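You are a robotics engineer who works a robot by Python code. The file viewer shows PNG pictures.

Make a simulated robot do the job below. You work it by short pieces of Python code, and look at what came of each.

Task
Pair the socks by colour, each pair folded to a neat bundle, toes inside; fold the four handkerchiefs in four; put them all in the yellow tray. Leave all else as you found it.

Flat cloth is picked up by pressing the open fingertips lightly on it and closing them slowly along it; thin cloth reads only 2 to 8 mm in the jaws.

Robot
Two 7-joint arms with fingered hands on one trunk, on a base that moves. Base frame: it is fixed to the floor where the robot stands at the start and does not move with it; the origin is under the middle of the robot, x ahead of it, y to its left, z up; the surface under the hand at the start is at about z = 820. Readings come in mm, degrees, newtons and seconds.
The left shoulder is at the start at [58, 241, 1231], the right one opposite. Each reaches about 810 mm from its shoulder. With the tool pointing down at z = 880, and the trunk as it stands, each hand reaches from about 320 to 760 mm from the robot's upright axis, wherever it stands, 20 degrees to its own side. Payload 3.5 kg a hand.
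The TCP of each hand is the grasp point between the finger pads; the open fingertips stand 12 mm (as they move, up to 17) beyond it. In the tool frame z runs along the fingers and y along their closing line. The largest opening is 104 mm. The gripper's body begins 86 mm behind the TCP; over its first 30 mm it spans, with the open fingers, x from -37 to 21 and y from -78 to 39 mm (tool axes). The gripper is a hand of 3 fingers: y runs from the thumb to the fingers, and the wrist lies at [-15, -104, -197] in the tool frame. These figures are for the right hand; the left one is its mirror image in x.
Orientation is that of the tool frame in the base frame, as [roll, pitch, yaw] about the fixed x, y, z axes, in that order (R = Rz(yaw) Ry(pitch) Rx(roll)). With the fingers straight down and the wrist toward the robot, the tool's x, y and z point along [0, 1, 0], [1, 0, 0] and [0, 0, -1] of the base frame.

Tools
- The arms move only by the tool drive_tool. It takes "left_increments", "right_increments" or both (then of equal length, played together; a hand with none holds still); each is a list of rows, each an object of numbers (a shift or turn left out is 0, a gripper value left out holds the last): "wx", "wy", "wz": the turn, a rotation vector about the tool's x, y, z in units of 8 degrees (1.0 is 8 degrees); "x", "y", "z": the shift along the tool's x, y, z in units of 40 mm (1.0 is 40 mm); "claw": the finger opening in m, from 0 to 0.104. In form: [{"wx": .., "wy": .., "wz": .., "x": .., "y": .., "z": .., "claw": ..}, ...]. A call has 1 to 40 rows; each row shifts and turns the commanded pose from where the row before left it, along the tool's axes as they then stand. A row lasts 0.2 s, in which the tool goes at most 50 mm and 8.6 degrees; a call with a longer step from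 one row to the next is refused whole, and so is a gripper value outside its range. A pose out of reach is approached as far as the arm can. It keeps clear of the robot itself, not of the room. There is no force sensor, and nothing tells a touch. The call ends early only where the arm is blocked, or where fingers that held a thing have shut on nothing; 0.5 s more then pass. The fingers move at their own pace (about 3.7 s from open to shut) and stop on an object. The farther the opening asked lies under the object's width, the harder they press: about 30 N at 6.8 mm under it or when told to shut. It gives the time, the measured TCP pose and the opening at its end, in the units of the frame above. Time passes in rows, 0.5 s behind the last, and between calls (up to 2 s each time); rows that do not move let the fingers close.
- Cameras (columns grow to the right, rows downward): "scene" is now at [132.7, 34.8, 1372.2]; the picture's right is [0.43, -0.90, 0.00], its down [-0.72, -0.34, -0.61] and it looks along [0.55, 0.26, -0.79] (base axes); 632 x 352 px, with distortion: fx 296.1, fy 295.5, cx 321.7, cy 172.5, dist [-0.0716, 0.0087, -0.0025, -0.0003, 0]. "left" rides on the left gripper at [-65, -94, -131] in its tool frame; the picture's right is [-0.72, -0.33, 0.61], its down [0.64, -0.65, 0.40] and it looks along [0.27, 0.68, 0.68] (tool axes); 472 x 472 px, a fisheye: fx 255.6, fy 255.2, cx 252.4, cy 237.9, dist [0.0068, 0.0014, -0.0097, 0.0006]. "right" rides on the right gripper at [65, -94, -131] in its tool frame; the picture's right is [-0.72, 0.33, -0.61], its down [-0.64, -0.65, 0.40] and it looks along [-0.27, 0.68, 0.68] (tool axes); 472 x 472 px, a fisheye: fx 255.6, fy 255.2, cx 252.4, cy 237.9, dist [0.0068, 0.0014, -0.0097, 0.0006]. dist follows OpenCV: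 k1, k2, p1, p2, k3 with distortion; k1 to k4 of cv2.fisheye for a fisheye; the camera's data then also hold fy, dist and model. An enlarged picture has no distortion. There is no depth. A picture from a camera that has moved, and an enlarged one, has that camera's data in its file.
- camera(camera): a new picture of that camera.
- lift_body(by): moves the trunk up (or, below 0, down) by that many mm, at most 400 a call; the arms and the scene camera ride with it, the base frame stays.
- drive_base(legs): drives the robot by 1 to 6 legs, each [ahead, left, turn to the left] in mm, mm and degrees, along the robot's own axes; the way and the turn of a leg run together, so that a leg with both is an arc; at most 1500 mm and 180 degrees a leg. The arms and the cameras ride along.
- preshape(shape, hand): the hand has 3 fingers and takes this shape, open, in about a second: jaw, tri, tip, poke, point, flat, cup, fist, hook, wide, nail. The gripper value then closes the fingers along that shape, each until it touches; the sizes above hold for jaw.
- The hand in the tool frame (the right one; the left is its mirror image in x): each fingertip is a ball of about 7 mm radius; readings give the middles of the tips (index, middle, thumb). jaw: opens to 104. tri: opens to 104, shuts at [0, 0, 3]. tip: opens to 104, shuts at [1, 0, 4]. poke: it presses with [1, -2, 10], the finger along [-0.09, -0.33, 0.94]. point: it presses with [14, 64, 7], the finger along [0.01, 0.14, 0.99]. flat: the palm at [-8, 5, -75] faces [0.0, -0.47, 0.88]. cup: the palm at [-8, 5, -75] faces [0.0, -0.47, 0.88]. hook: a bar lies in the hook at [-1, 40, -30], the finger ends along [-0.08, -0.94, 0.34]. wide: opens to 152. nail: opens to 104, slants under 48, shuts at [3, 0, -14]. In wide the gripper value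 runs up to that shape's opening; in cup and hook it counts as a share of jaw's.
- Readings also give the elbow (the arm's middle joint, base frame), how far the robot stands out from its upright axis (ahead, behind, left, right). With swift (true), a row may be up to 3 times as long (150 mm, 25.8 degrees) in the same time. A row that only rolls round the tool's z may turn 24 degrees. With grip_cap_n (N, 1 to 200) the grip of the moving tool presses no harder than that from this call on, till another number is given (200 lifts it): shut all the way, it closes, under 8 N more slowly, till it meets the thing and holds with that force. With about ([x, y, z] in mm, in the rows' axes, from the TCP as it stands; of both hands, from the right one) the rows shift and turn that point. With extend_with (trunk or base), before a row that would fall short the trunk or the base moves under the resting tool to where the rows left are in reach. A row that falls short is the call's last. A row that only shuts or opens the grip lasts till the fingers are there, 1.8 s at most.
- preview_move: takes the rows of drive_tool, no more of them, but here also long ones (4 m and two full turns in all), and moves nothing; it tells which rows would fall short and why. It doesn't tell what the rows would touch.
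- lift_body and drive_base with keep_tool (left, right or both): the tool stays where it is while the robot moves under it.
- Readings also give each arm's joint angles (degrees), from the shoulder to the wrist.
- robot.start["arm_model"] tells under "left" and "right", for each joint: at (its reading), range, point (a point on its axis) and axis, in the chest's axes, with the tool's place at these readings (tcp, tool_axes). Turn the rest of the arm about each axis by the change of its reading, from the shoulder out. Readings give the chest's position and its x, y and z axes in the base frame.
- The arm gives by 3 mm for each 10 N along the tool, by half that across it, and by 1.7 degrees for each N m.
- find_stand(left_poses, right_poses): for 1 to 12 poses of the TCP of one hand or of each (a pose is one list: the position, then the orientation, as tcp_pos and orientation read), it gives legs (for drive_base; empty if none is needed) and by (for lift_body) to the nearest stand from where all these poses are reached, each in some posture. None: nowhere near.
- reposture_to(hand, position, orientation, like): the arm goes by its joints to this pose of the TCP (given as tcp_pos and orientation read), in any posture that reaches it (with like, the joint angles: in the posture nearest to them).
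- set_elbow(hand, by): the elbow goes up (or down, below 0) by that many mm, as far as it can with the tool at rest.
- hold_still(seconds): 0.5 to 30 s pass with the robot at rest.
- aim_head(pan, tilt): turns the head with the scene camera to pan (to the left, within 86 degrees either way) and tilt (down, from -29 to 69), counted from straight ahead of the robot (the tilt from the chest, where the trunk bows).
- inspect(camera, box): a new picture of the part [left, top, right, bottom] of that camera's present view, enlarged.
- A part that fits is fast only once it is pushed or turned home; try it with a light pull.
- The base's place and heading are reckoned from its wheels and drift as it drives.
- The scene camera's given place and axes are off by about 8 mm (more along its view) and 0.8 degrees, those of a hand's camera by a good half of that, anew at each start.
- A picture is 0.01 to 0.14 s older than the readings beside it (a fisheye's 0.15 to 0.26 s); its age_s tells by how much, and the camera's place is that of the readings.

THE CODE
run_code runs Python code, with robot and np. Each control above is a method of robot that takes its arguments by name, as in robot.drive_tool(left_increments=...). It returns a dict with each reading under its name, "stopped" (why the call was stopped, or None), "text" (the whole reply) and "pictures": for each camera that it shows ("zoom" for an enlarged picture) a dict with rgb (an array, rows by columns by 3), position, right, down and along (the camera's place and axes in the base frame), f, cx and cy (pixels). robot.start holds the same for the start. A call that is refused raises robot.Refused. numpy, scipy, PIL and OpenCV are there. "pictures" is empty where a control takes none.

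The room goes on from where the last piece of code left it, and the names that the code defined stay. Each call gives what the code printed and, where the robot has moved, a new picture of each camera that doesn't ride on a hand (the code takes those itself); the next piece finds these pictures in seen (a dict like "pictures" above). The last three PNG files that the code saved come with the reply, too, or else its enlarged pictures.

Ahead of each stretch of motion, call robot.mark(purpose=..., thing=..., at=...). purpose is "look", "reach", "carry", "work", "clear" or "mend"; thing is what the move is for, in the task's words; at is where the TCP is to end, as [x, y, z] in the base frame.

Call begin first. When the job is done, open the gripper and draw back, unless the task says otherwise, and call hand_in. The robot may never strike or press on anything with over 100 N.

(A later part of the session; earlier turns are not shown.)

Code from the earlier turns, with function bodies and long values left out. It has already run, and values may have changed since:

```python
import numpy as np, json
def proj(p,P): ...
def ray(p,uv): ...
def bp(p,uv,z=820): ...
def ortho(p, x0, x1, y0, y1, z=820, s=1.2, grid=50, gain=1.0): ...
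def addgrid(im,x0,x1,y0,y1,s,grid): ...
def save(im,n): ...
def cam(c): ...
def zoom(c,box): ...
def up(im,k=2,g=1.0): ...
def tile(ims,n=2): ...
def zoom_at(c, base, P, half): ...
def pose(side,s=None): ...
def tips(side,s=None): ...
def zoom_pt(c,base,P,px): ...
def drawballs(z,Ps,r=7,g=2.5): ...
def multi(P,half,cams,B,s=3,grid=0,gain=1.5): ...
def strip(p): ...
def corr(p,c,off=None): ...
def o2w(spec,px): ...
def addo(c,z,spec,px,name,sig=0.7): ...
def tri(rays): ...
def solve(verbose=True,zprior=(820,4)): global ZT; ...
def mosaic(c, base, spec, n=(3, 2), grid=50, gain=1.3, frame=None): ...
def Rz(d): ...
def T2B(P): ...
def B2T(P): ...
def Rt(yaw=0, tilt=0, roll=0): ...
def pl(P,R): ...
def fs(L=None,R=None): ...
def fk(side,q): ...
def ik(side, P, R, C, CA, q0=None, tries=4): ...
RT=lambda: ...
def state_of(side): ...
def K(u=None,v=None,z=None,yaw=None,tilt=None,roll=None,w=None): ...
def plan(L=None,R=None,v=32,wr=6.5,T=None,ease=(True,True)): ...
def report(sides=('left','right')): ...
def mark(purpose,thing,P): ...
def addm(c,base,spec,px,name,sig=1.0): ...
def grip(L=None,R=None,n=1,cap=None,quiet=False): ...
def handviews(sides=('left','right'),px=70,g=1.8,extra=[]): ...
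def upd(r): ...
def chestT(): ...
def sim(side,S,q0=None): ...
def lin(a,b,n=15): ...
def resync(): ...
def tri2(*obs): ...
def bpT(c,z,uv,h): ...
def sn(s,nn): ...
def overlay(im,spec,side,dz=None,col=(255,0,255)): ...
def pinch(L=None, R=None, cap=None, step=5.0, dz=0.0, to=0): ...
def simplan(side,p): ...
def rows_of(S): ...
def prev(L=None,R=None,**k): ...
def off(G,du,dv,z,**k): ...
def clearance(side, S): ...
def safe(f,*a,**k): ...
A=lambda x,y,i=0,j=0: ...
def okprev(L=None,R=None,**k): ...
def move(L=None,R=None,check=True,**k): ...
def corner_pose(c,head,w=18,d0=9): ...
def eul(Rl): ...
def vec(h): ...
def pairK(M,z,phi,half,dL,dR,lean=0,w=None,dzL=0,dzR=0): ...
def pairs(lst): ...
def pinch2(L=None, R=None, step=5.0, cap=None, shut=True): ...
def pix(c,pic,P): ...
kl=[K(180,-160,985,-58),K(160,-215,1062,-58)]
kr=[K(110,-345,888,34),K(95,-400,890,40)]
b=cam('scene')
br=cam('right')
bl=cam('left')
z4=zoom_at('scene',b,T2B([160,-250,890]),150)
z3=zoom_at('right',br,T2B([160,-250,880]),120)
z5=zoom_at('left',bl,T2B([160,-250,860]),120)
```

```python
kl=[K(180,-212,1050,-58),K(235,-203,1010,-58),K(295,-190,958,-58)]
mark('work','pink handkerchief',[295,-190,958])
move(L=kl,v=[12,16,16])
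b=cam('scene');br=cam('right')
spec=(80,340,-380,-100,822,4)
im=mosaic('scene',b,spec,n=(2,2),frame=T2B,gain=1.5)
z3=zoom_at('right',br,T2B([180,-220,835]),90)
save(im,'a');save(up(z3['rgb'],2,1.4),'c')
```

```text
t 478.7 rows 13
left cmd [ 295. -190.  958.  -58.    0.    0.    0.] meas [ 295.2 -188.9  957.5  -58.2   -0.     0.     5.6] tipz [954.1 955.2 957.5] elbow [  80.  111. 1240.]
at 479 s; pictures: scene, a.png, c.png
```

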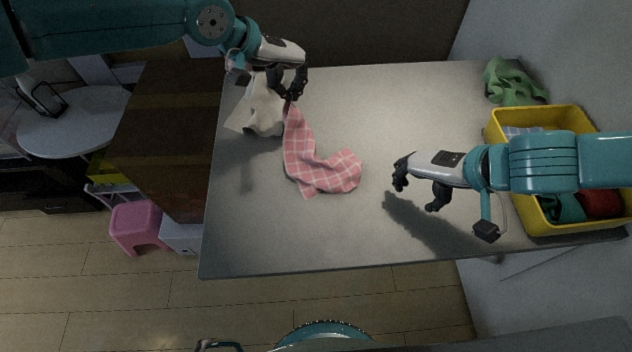

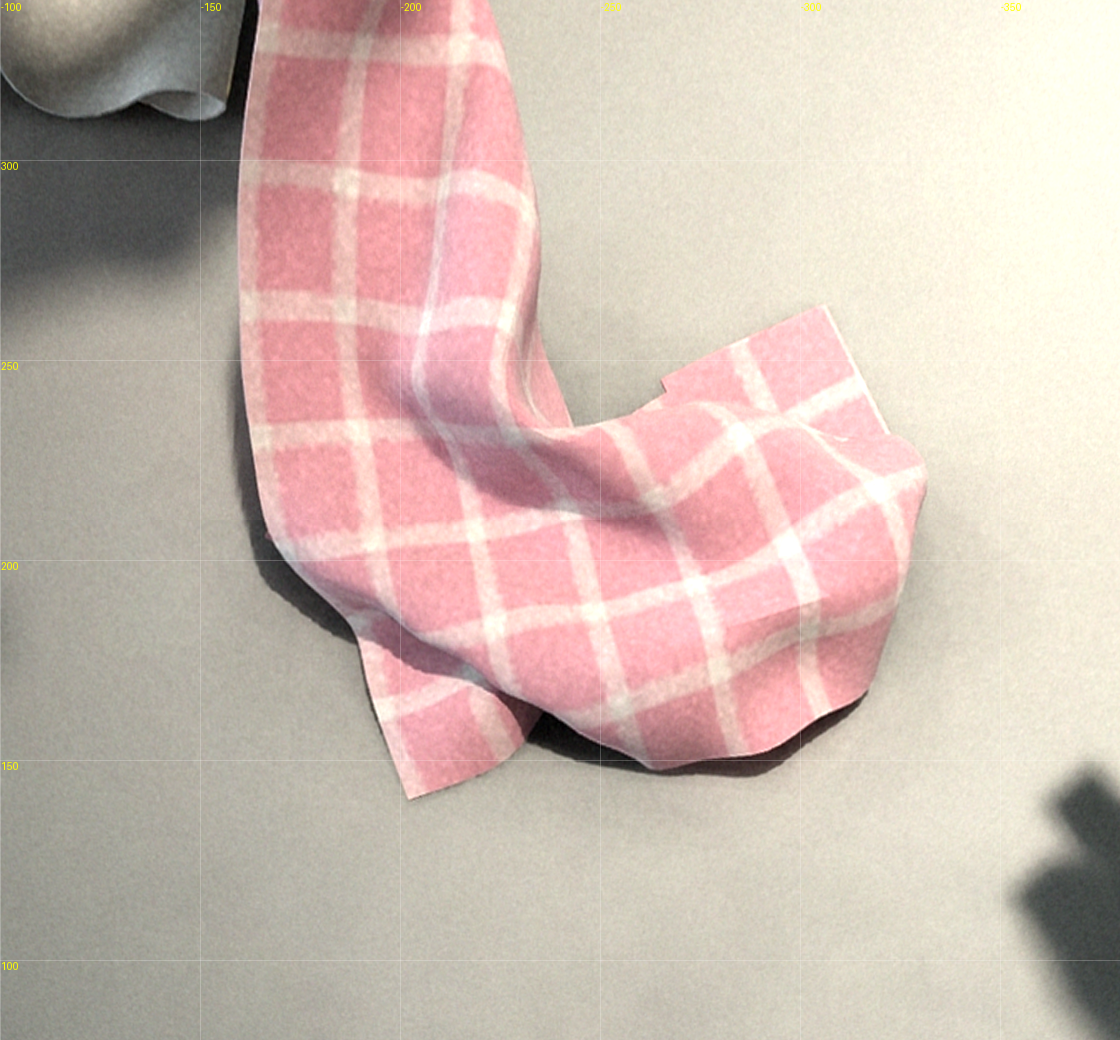

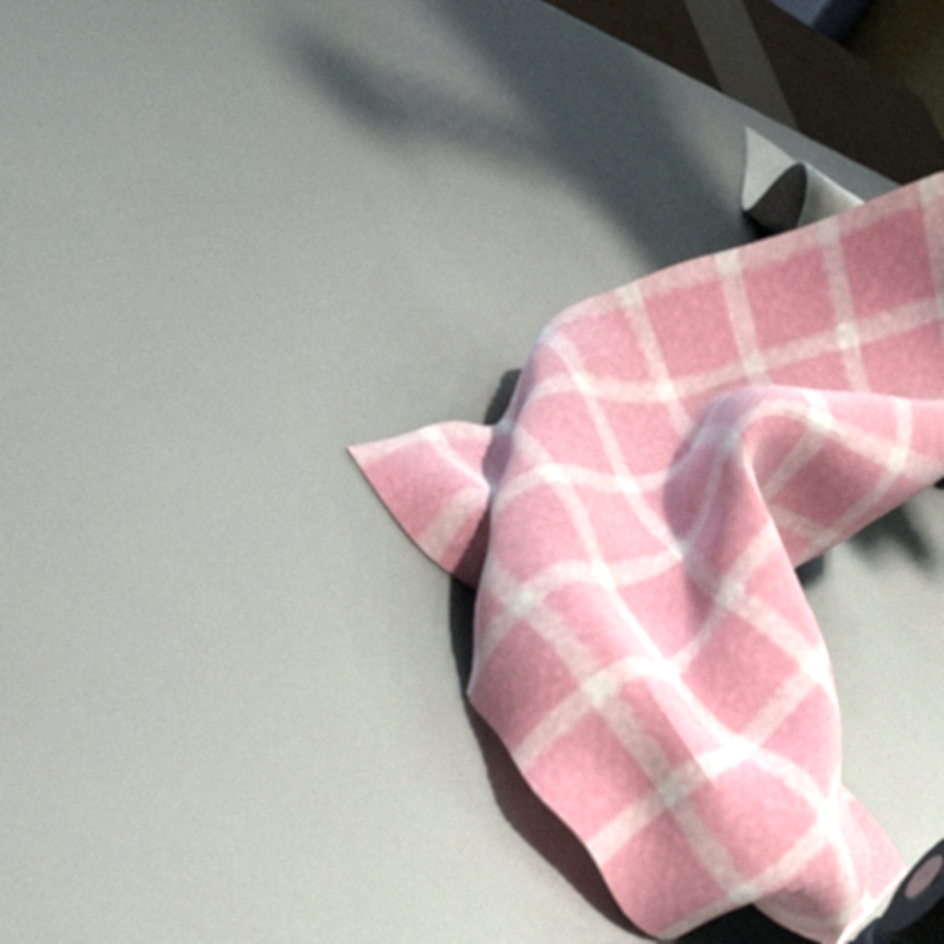

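```python
G=corner_pose((141,-202),-24,44,12);print(G)
mark('reach','pink handkerchief second corner',[*G,830.5])
move(R=[K(145,-275,880,0,2,0,44),K(G[0]-2,G[1]-3,855,-20,3),K(G[0],G[1],830.5,-22,3)],v=[26,16,7],wr=7.5)
ims=handviews(['right'],60,1.5)
r=pinch(R=0.5,cap=12,step=4);print(r['right_fingertips'])
ims+=handviews(['right'],60,1.5)
bl=cam('left');z5=zoom_at('left',bl,T2B([185,-220,830]),70)
save(tile(ims,2),'a');save(up(z5['rgb'],2,1.5),'b')
```

```text
[ 178.46 -218.68]
t 482.4 rows 15
right cmd [ 178.5 -218.7  830.5  -22.     3.     0.    44. ] meas [ 178.5 -218.3  833.9  -21.9    3.1    0.1   43.8] tipz [831.3 830.8 829. ] elbow [  46. -464. 1074.]
t 485.2
right cmd [ 188.7 -222.8  830.5  -22.     3.     0.     0. ] meas [ 188.2 -222.3  832.4  -22.1    3.1    0.1    9.8] tipz [829.6 829.7 830.7] elbow [  47. -468. 1075.]
[[6.4, 8.3, 3.3], [-10.7, 10.4, 3.2], [1.0, -4.5, 1.5]]
at 485 s; pictures: scene, a.png, b.png
```

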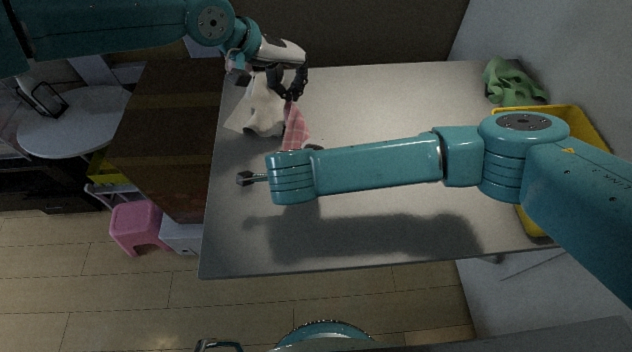

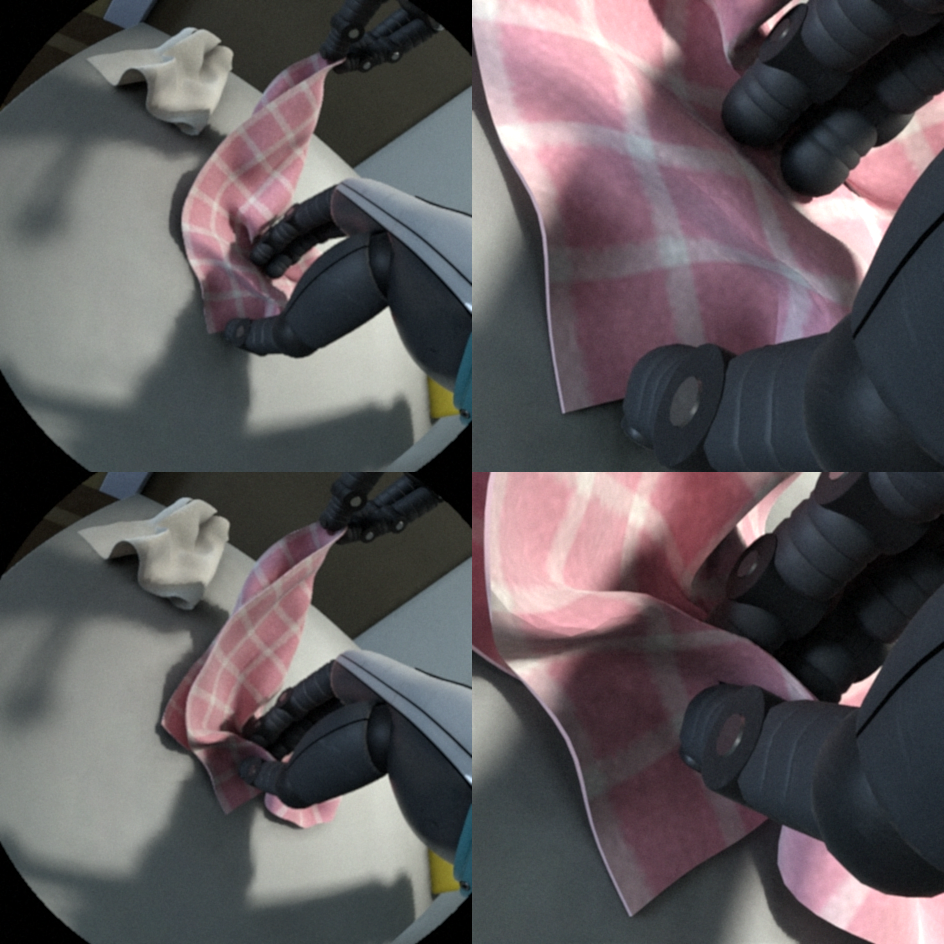

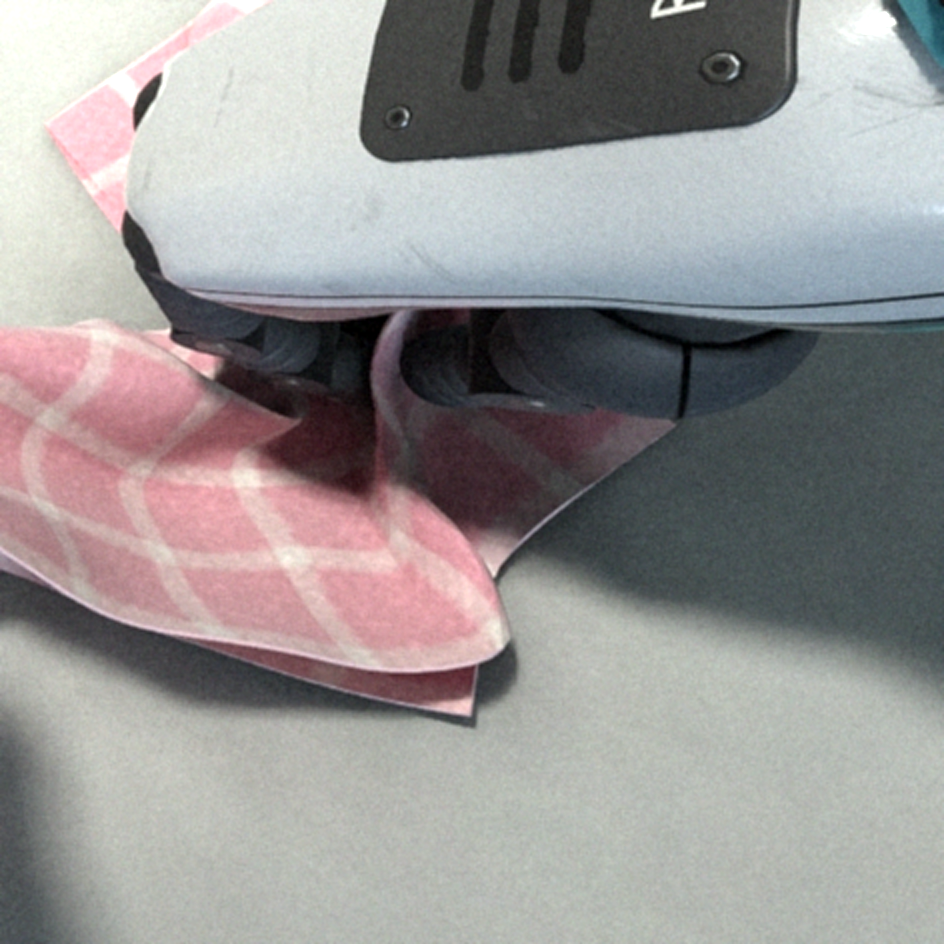

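```python
phi=86;M0=np.array([128,-272]);ln=-10
fl,fr=pairK(M0,1066,phi,80,-45,45,ln,dzR=-44)
kl=[K(290,-188,968,-58),K(235,-172,1010,-54),fl]
kr=[K(190,-228,852,-18,0),K(170,-300,930,12),fr]
p=plan(kl,kr,v=[10,24,24]);print(np.linalg.norm(p['left'][1][:,:3]-p['right'][1][:,:3],axis=1).round())
prev(L=kl,R=kr,v=[10,24,24])
mark('work','pink handkerchief',[*M0,1045])
move(L=kl,R=kr,v=[10,24,24],wr=7.5)
ims=handviews(['left','right'],70,1.6)
b=cam('scene');z=zoom_at('scene',b,T2B([128,-272,950]),190)
save(tile(ims,2),'a');save(up(z['rgb'],2,1.5),'b')
```

```text
[169. 167. 163. 159. 155. 153. 155. 160. 164. 166. 166. 165. 165. 165. 166.]
14 rows ['every row is in reach']
right max err 0.3 elbow v min -690.0 end [ -24. -690. 1224.] q [ 94.  57. -88. 129.  78. -62.  36.]
t 488.7 rows 14
left cmd [ 133.6 -192.2 1066.   -49.4   -7.1   -7.1    0. ] meas [ 133.5 -191.8 1065.7  -49.4   -7.    -7.1    5.6] tipz [1062.4 1061.3 1066.1] elbow [  38.  153. 1349.]
right cmd [ 122.4 -351.8 1022.    41.4   -7.1    7.1    0. ] meas [ 122.5 -351.4 1022.8   41.4   -7.     7.1    7.2] tipz [1019.3 1017.3 1022. ] elbow [ -24. -691. 1226.]
at 490 s; pictures: scene, a.png, b.png
```

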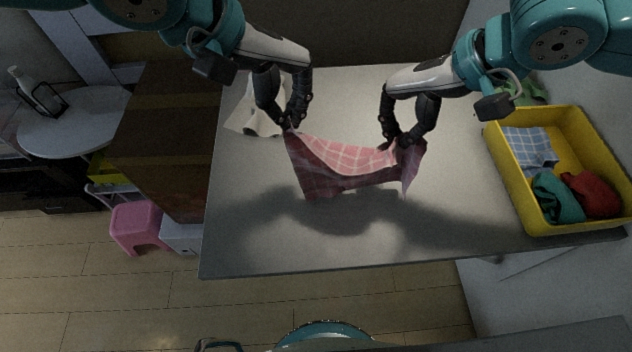

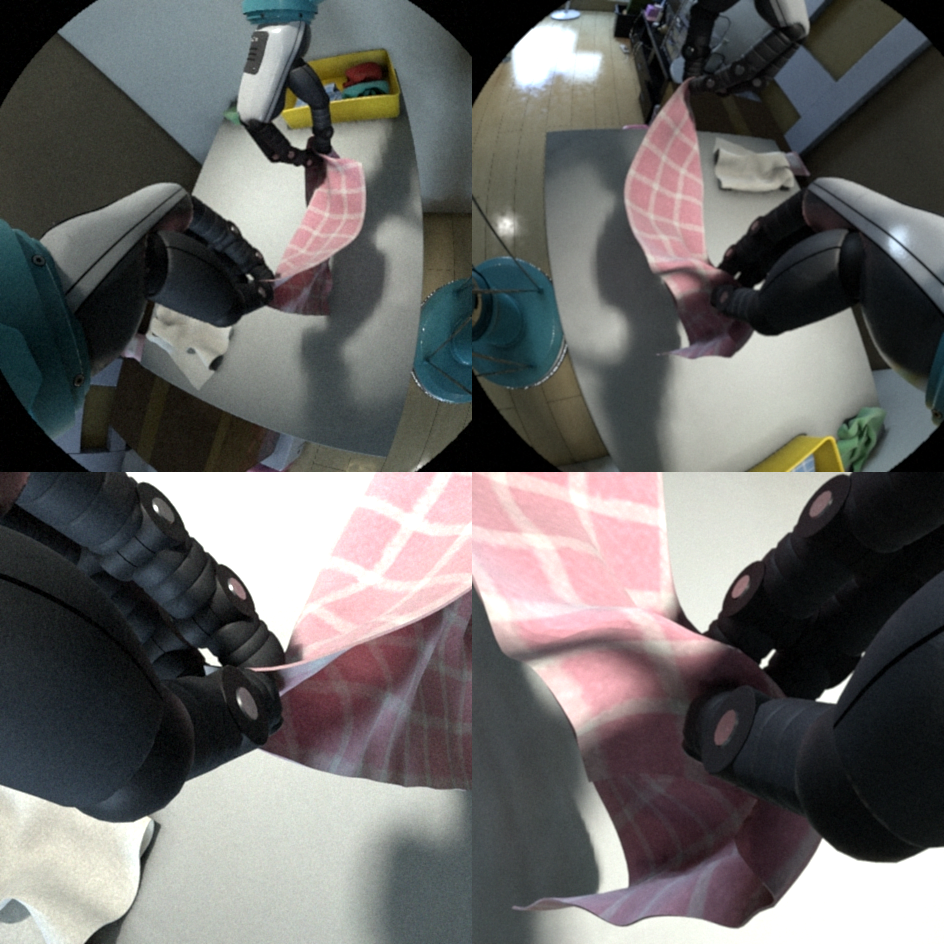

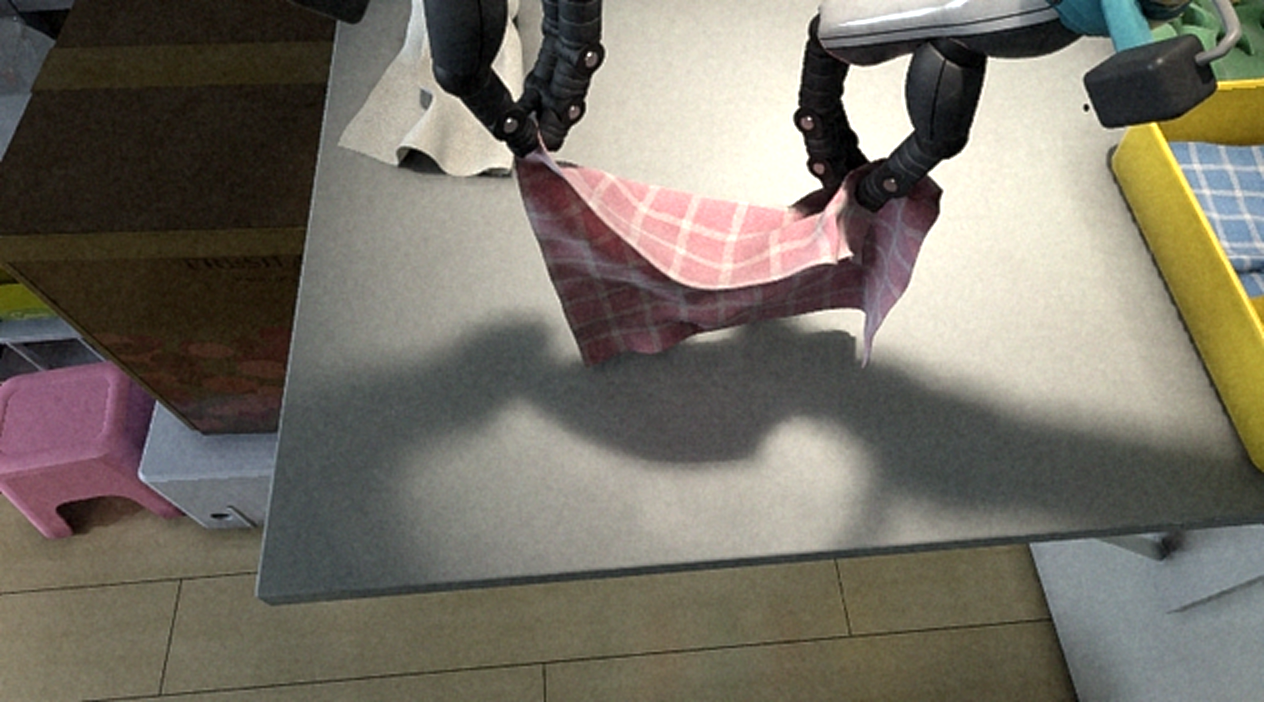

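```python
e=vec(phi-90)
kf=[pairK(M0+e*30,1055,phi,83,-42,25,ln,dzR=-44),pairK(M0+e*105,990,phi,83,-40,15,ln,dzR=-44),pairK(M0+e*190,912,phi,83,-40,18,ln,dzR=-42)]
kf[2][0][0]+=18;kf[1][0][0]+=8
mark('work','pink handkerchief',[*(M0+e*190),890])
move(**pairs(kf),v=[16,22,20])
ims=handviews(['left','right'],70,1.4)
b=cam('scene')
spec=(80,400,-460,-100,821,3)
im=mosaic('scene',b,spec,n=(2,2),frame=T2B,gain=1.4)
save(tile(ims,2),'a');save(im,'b')
```

```text
t 494.5 rows 16
left cmd [ 341.3 -202.5  912.   -44.4   -7.6   -6.5    0. ] meas [ 341.6 -201.9  911.4  -44.3   -7.8   -6.5    5.6] tipz [908.  907.  911.8] elbow [  89.   32. 1191.]
right cmd [ 311.7 -368.1  870.    14.3   -9.5    3.1    0. ] meas [ 311.5 -368.2  871.    14.    -9.4    2.8    7.2] tipz [866.7 865.9 870.3] elbow [  49. -590. 1160.]
at 495 s; pictures: scene, a.png, b.png
```

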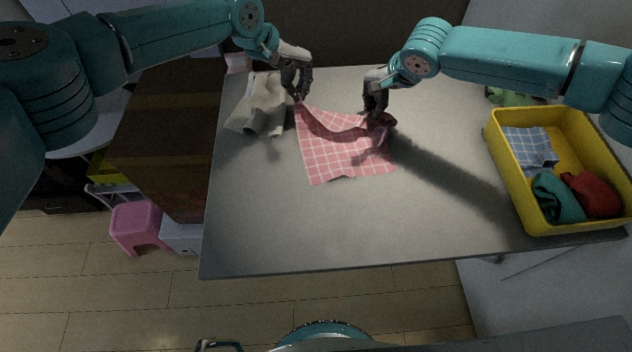

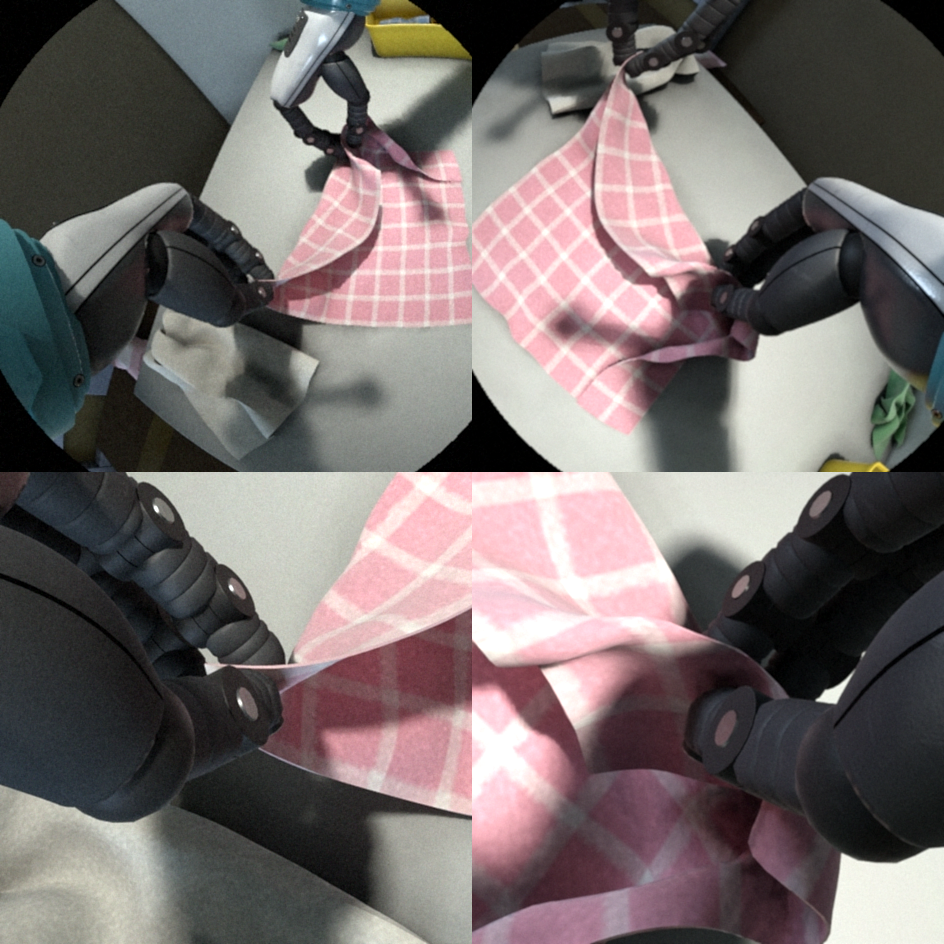

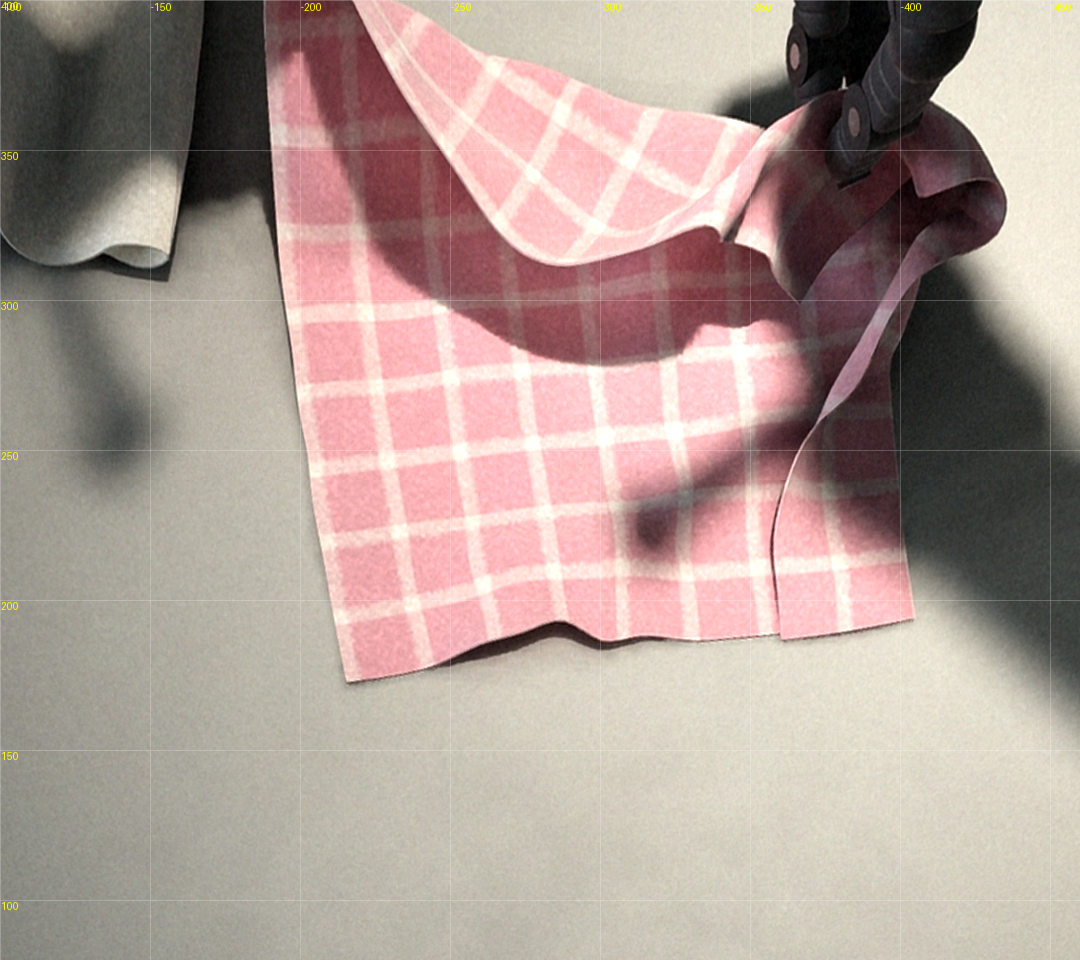

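```python
kf=[pairK(M0+e*130,975,phi,83,-38,10,ln,dzR=-35),pairK(M0+e*35,1050,phi,84,-35,2,ln,dzR=-18),pairK(M0+e*0,1066,phi,85,-35,0,ln,dzR=-14)]
prev(**pairs(kf),v=24)
mark('mend','pink handkerchief side edge',[*M0,1060])
move(**pairs(kf),v=[22,24,16])
ims=handviews(['left','right'],120,1.5)
b=cam('scene');z=zoom_at('scene',b,T2B([128,-272,950]),190)
save(tile(ims,2),'a');save(up(z['rgb'],2,1.6),'b')
```

```text
13 rows ['every row is in reach']
right max err 0.5 elbow v min -645.0 end [  22. -645. 1251.] q [100.  45. -87. 134.  69. -94.  92.]
t 497.9 rows 14
left cmd [ 133.9 -187.2 1066.   -39.4   -8.2   -5.8    0. ] meas [ 134.2 -186.3 1066.7  -39.5   -8.4   -5.7    5.6] tipz [1063.1 1062.4 1067.5] elbow [  33.  143. 1369.]
right cmd [ 122.1 -356.8 1052.    -4.   -10.    -0.     0. ] meas [ 121.4 -356.8 1052.1   -3.9   -9.8   -0.1    7.2] tipz [1047.4 1047.4 1051.4] elbow [  22. -644. 1249.]
at 499 s; pictures: scene, a.png, b.png
```

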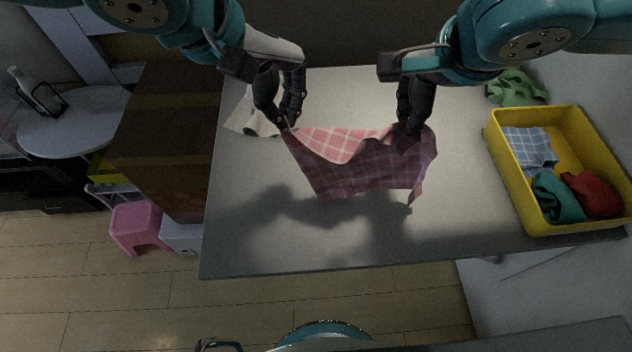

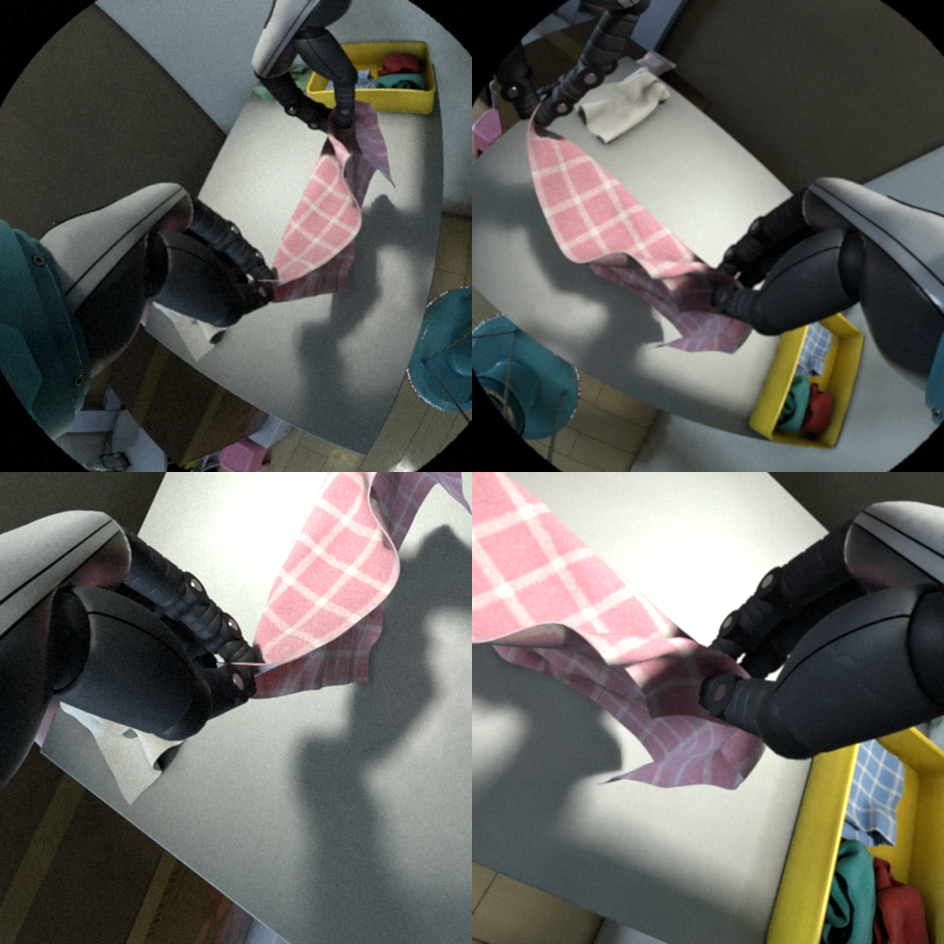

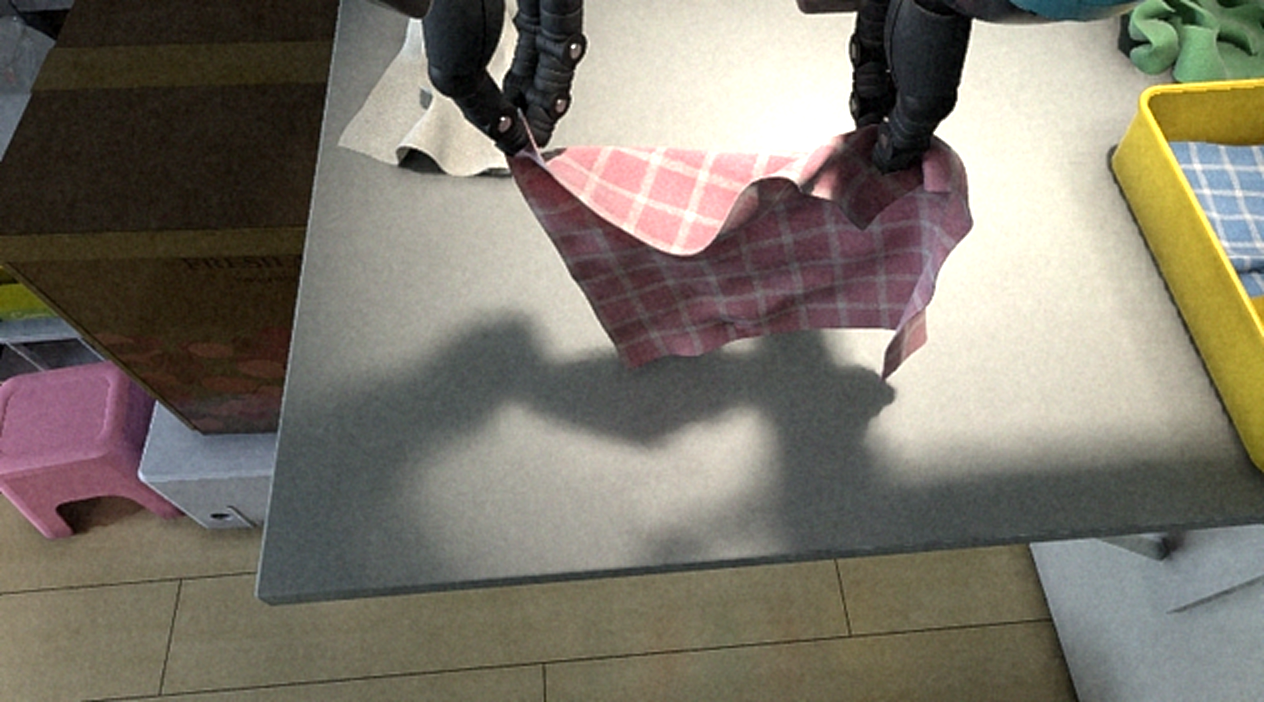

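```python
kf=[pairK((130,-320),1060,phi,84,-35,0,ln,dzR=-25),pairK((132,-325),1050,phi,80,-35,0,ln,dzR=-58),pairK((150,-255),1040,phi,80,-35,0,ln,dzR=-58)]
prev(**pairs(kf),v=24)
mark('mend','pink handkerchief side edge',[150,-255,1010])
move(**pairs(kf),v=[18,14,14])
b=cam('scene');z=zoom_at('scene',b,T2B([140,-272,930]),190)
br=cam('right');z3=zoom_at('right',br,T2B([130,-360,830]),100)
save(up(z['rgb'],2,1.6),'b');save(up(z3['rgb'],2,1.6),'c')
```

```text
9 rows ['every row is in reach']
right max err 0.4 elbow v min -685.0 end [  38. -622. 1208.] q [ 91.  39. -92. 128.  56. -89.  93.]
t 501.7 rows 13
left cmd [ 155.6 -175.2 1040.   -39.4   -8.2   -5.8    0. ] meas [ 155.5 -173.8 1039.9  -39.6   -8.4   -5.8    5.6] tipz [1036.3 1035.5 1040.7] elbow [  40.  149. 1351.]
right cmd [ 144.4 -334.8  982.    -4.   -10.    -0.     0. ] meas [ 144.5 -334.7  982.7   -3.9   -9.9   -0.1    7.2] tipz [978. 978. 982.] elbow [  39. -621. 1212.]
at 502 s; pictures: scene, b.png, c.png
```

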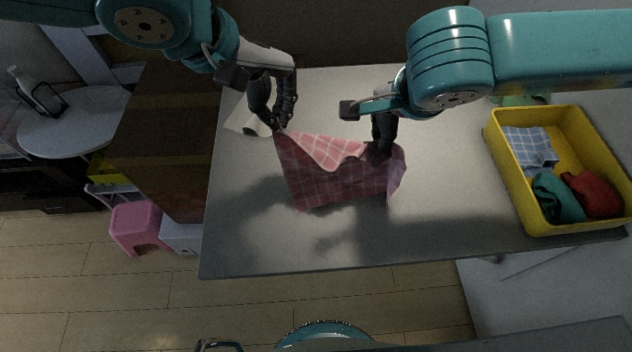

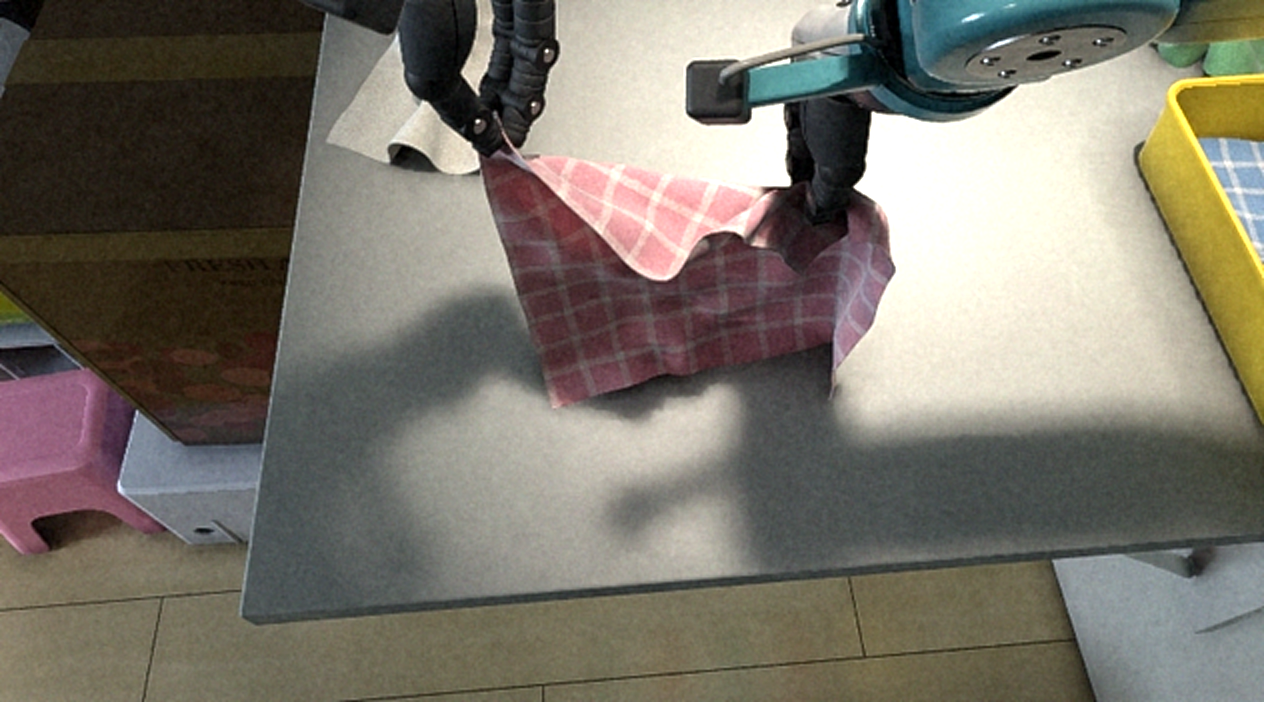

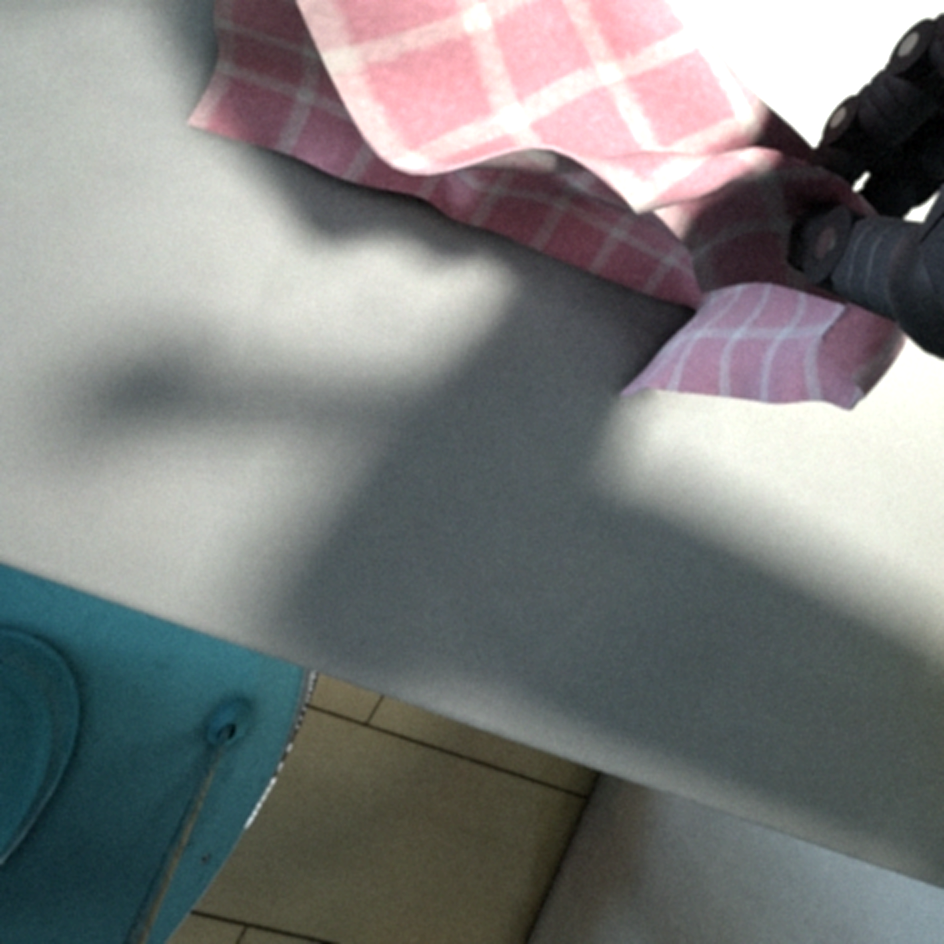

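```python
kf=[pairK((165,-195),1012,phi,78,-35,0,ln,dzR=-72)]
prev(**pairs(kf),v=24)
move(**pairs(kf),v=[13])
b=cam('scene');z=zoom_at('scene',b,T2B([150,-220,900]),190)
br=cam('right');z3=zoom_at('right',br,T2B([130,-310,830]),100)
save(up(z['rgb'],2,1.6),'b');save(up(z3['rgb'],2,1.6),'c')
```

```text
5 rows ['every row is in reach']
right max err 0.5 elbow v min -622.0 end [  68. -560. 1185.] q [ 87.  26. -96. 116.  52. -87.  97.]
t 503.8 rows 8
left cmd [ 170.4 -117.2 1012.   -39.4   -8.2   -5.8    0. ] meas [ 170.8 -116.2 1012.2  -39.6   -8.4   -5.8    5.6] tipz [1008.6 1007.8 1013. ] elbow [  25.  190. 1330.]
right cmd [ 159.6 -272.8  940.    -4.   -10.    -0.     0. ] meas [ 159.6 -272.2  940.2   -3.9   -9.9   -0.1    7.2] tipz [935.5 935.5 939.5] elbow [  67. -559. 1182.]
at 504 s; pictures: scene, b.png, c.png
```

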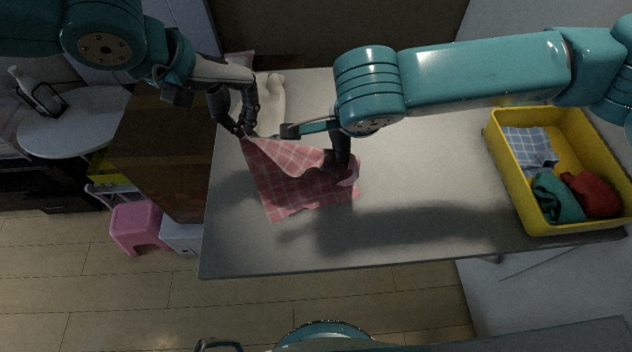

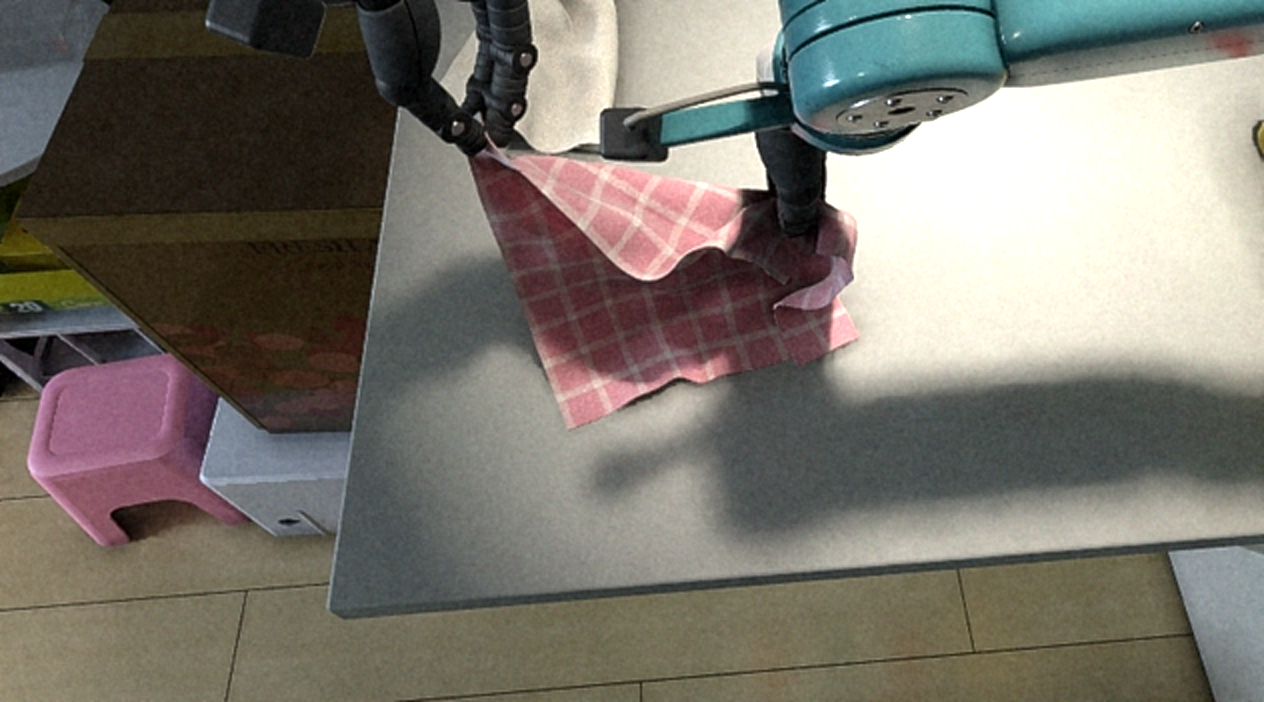

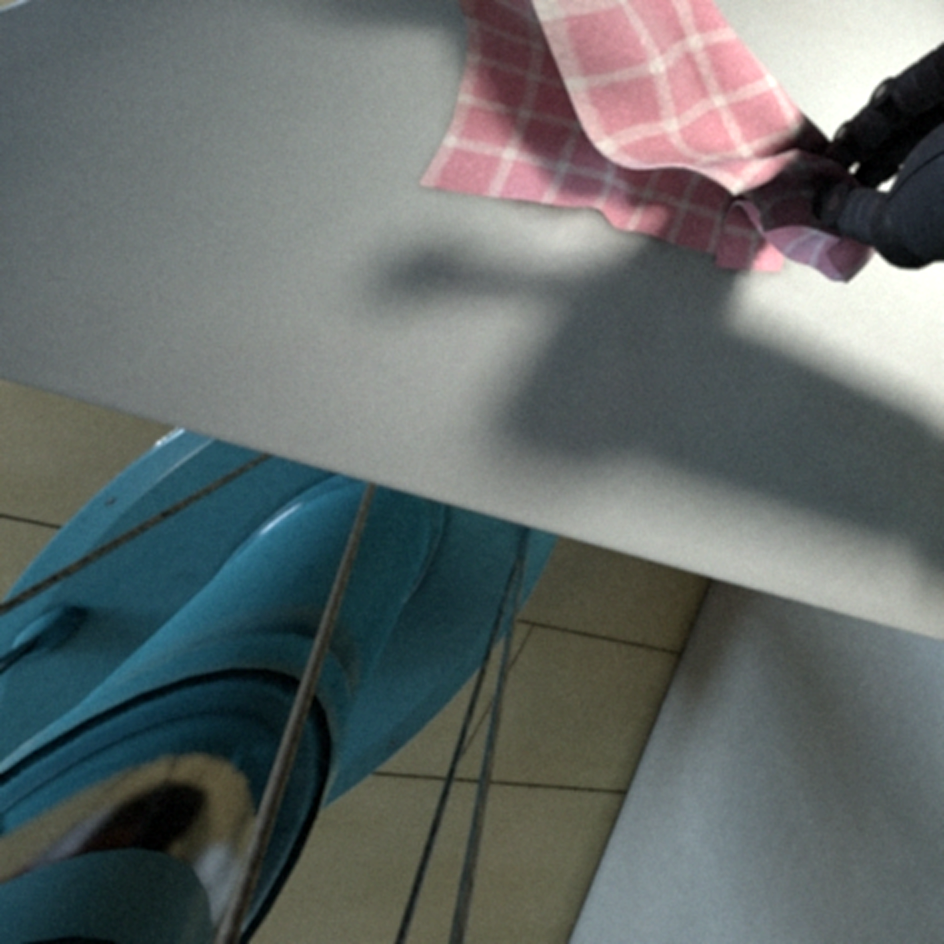

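```python
kl=[K(230,-150,975,-38,-8,-5),K(300,-190,905,-38,-8,-5),K(338,-205,848,-38,-5,-3)]
kr=[K(205,-312,920,0,-8),K(255,-355,875,5,-5),K(283,-368,846,5,0)]
p=plan(kl,kr,v=22);print(np.linalg.norm(p['left'][1][:,:3]-p['right'][1][:,:3],axis=1).round())
mark('work','pink handkerchief',[310,-285,847])
move(L=kl,R=kr,v=[22,22,16])
ims=handviews(['left','right'],80,1.4)
b=cam('scene')
spec=(60,380,-470,-130,821,3.2)
im=mosaic('scene',b,spec,n=(2,2),frame=T2B,gain=1.4)
save(tile(ims,2),'a');save(im,'b')
```

```text
[172. 172. 172. 173. 173. 173. 173. 174. 174. 174. 173. 172. 172. 172.]
t 507.4 rows 15
left cmd [ 338. -205.  848.  -38.   -5.   -3.    0.] meas [ 337.6 -203.2  848.4  -37.8   -5.1   -2.9    5.6] tipz [844.8 844.9 849. ] elbow [  86.   28. 1170.]
right cmd [ 283. -368.  846.    5.    0.   -0.    0.] meas [ 283.2 -368.6  846.5    5.    -0.2   -0.2    7.2] tipz [843.1 843.3 845. ] elbow [  36. -608. 1149.]
at 508 s; pictures: scene, a.png, b.png
```

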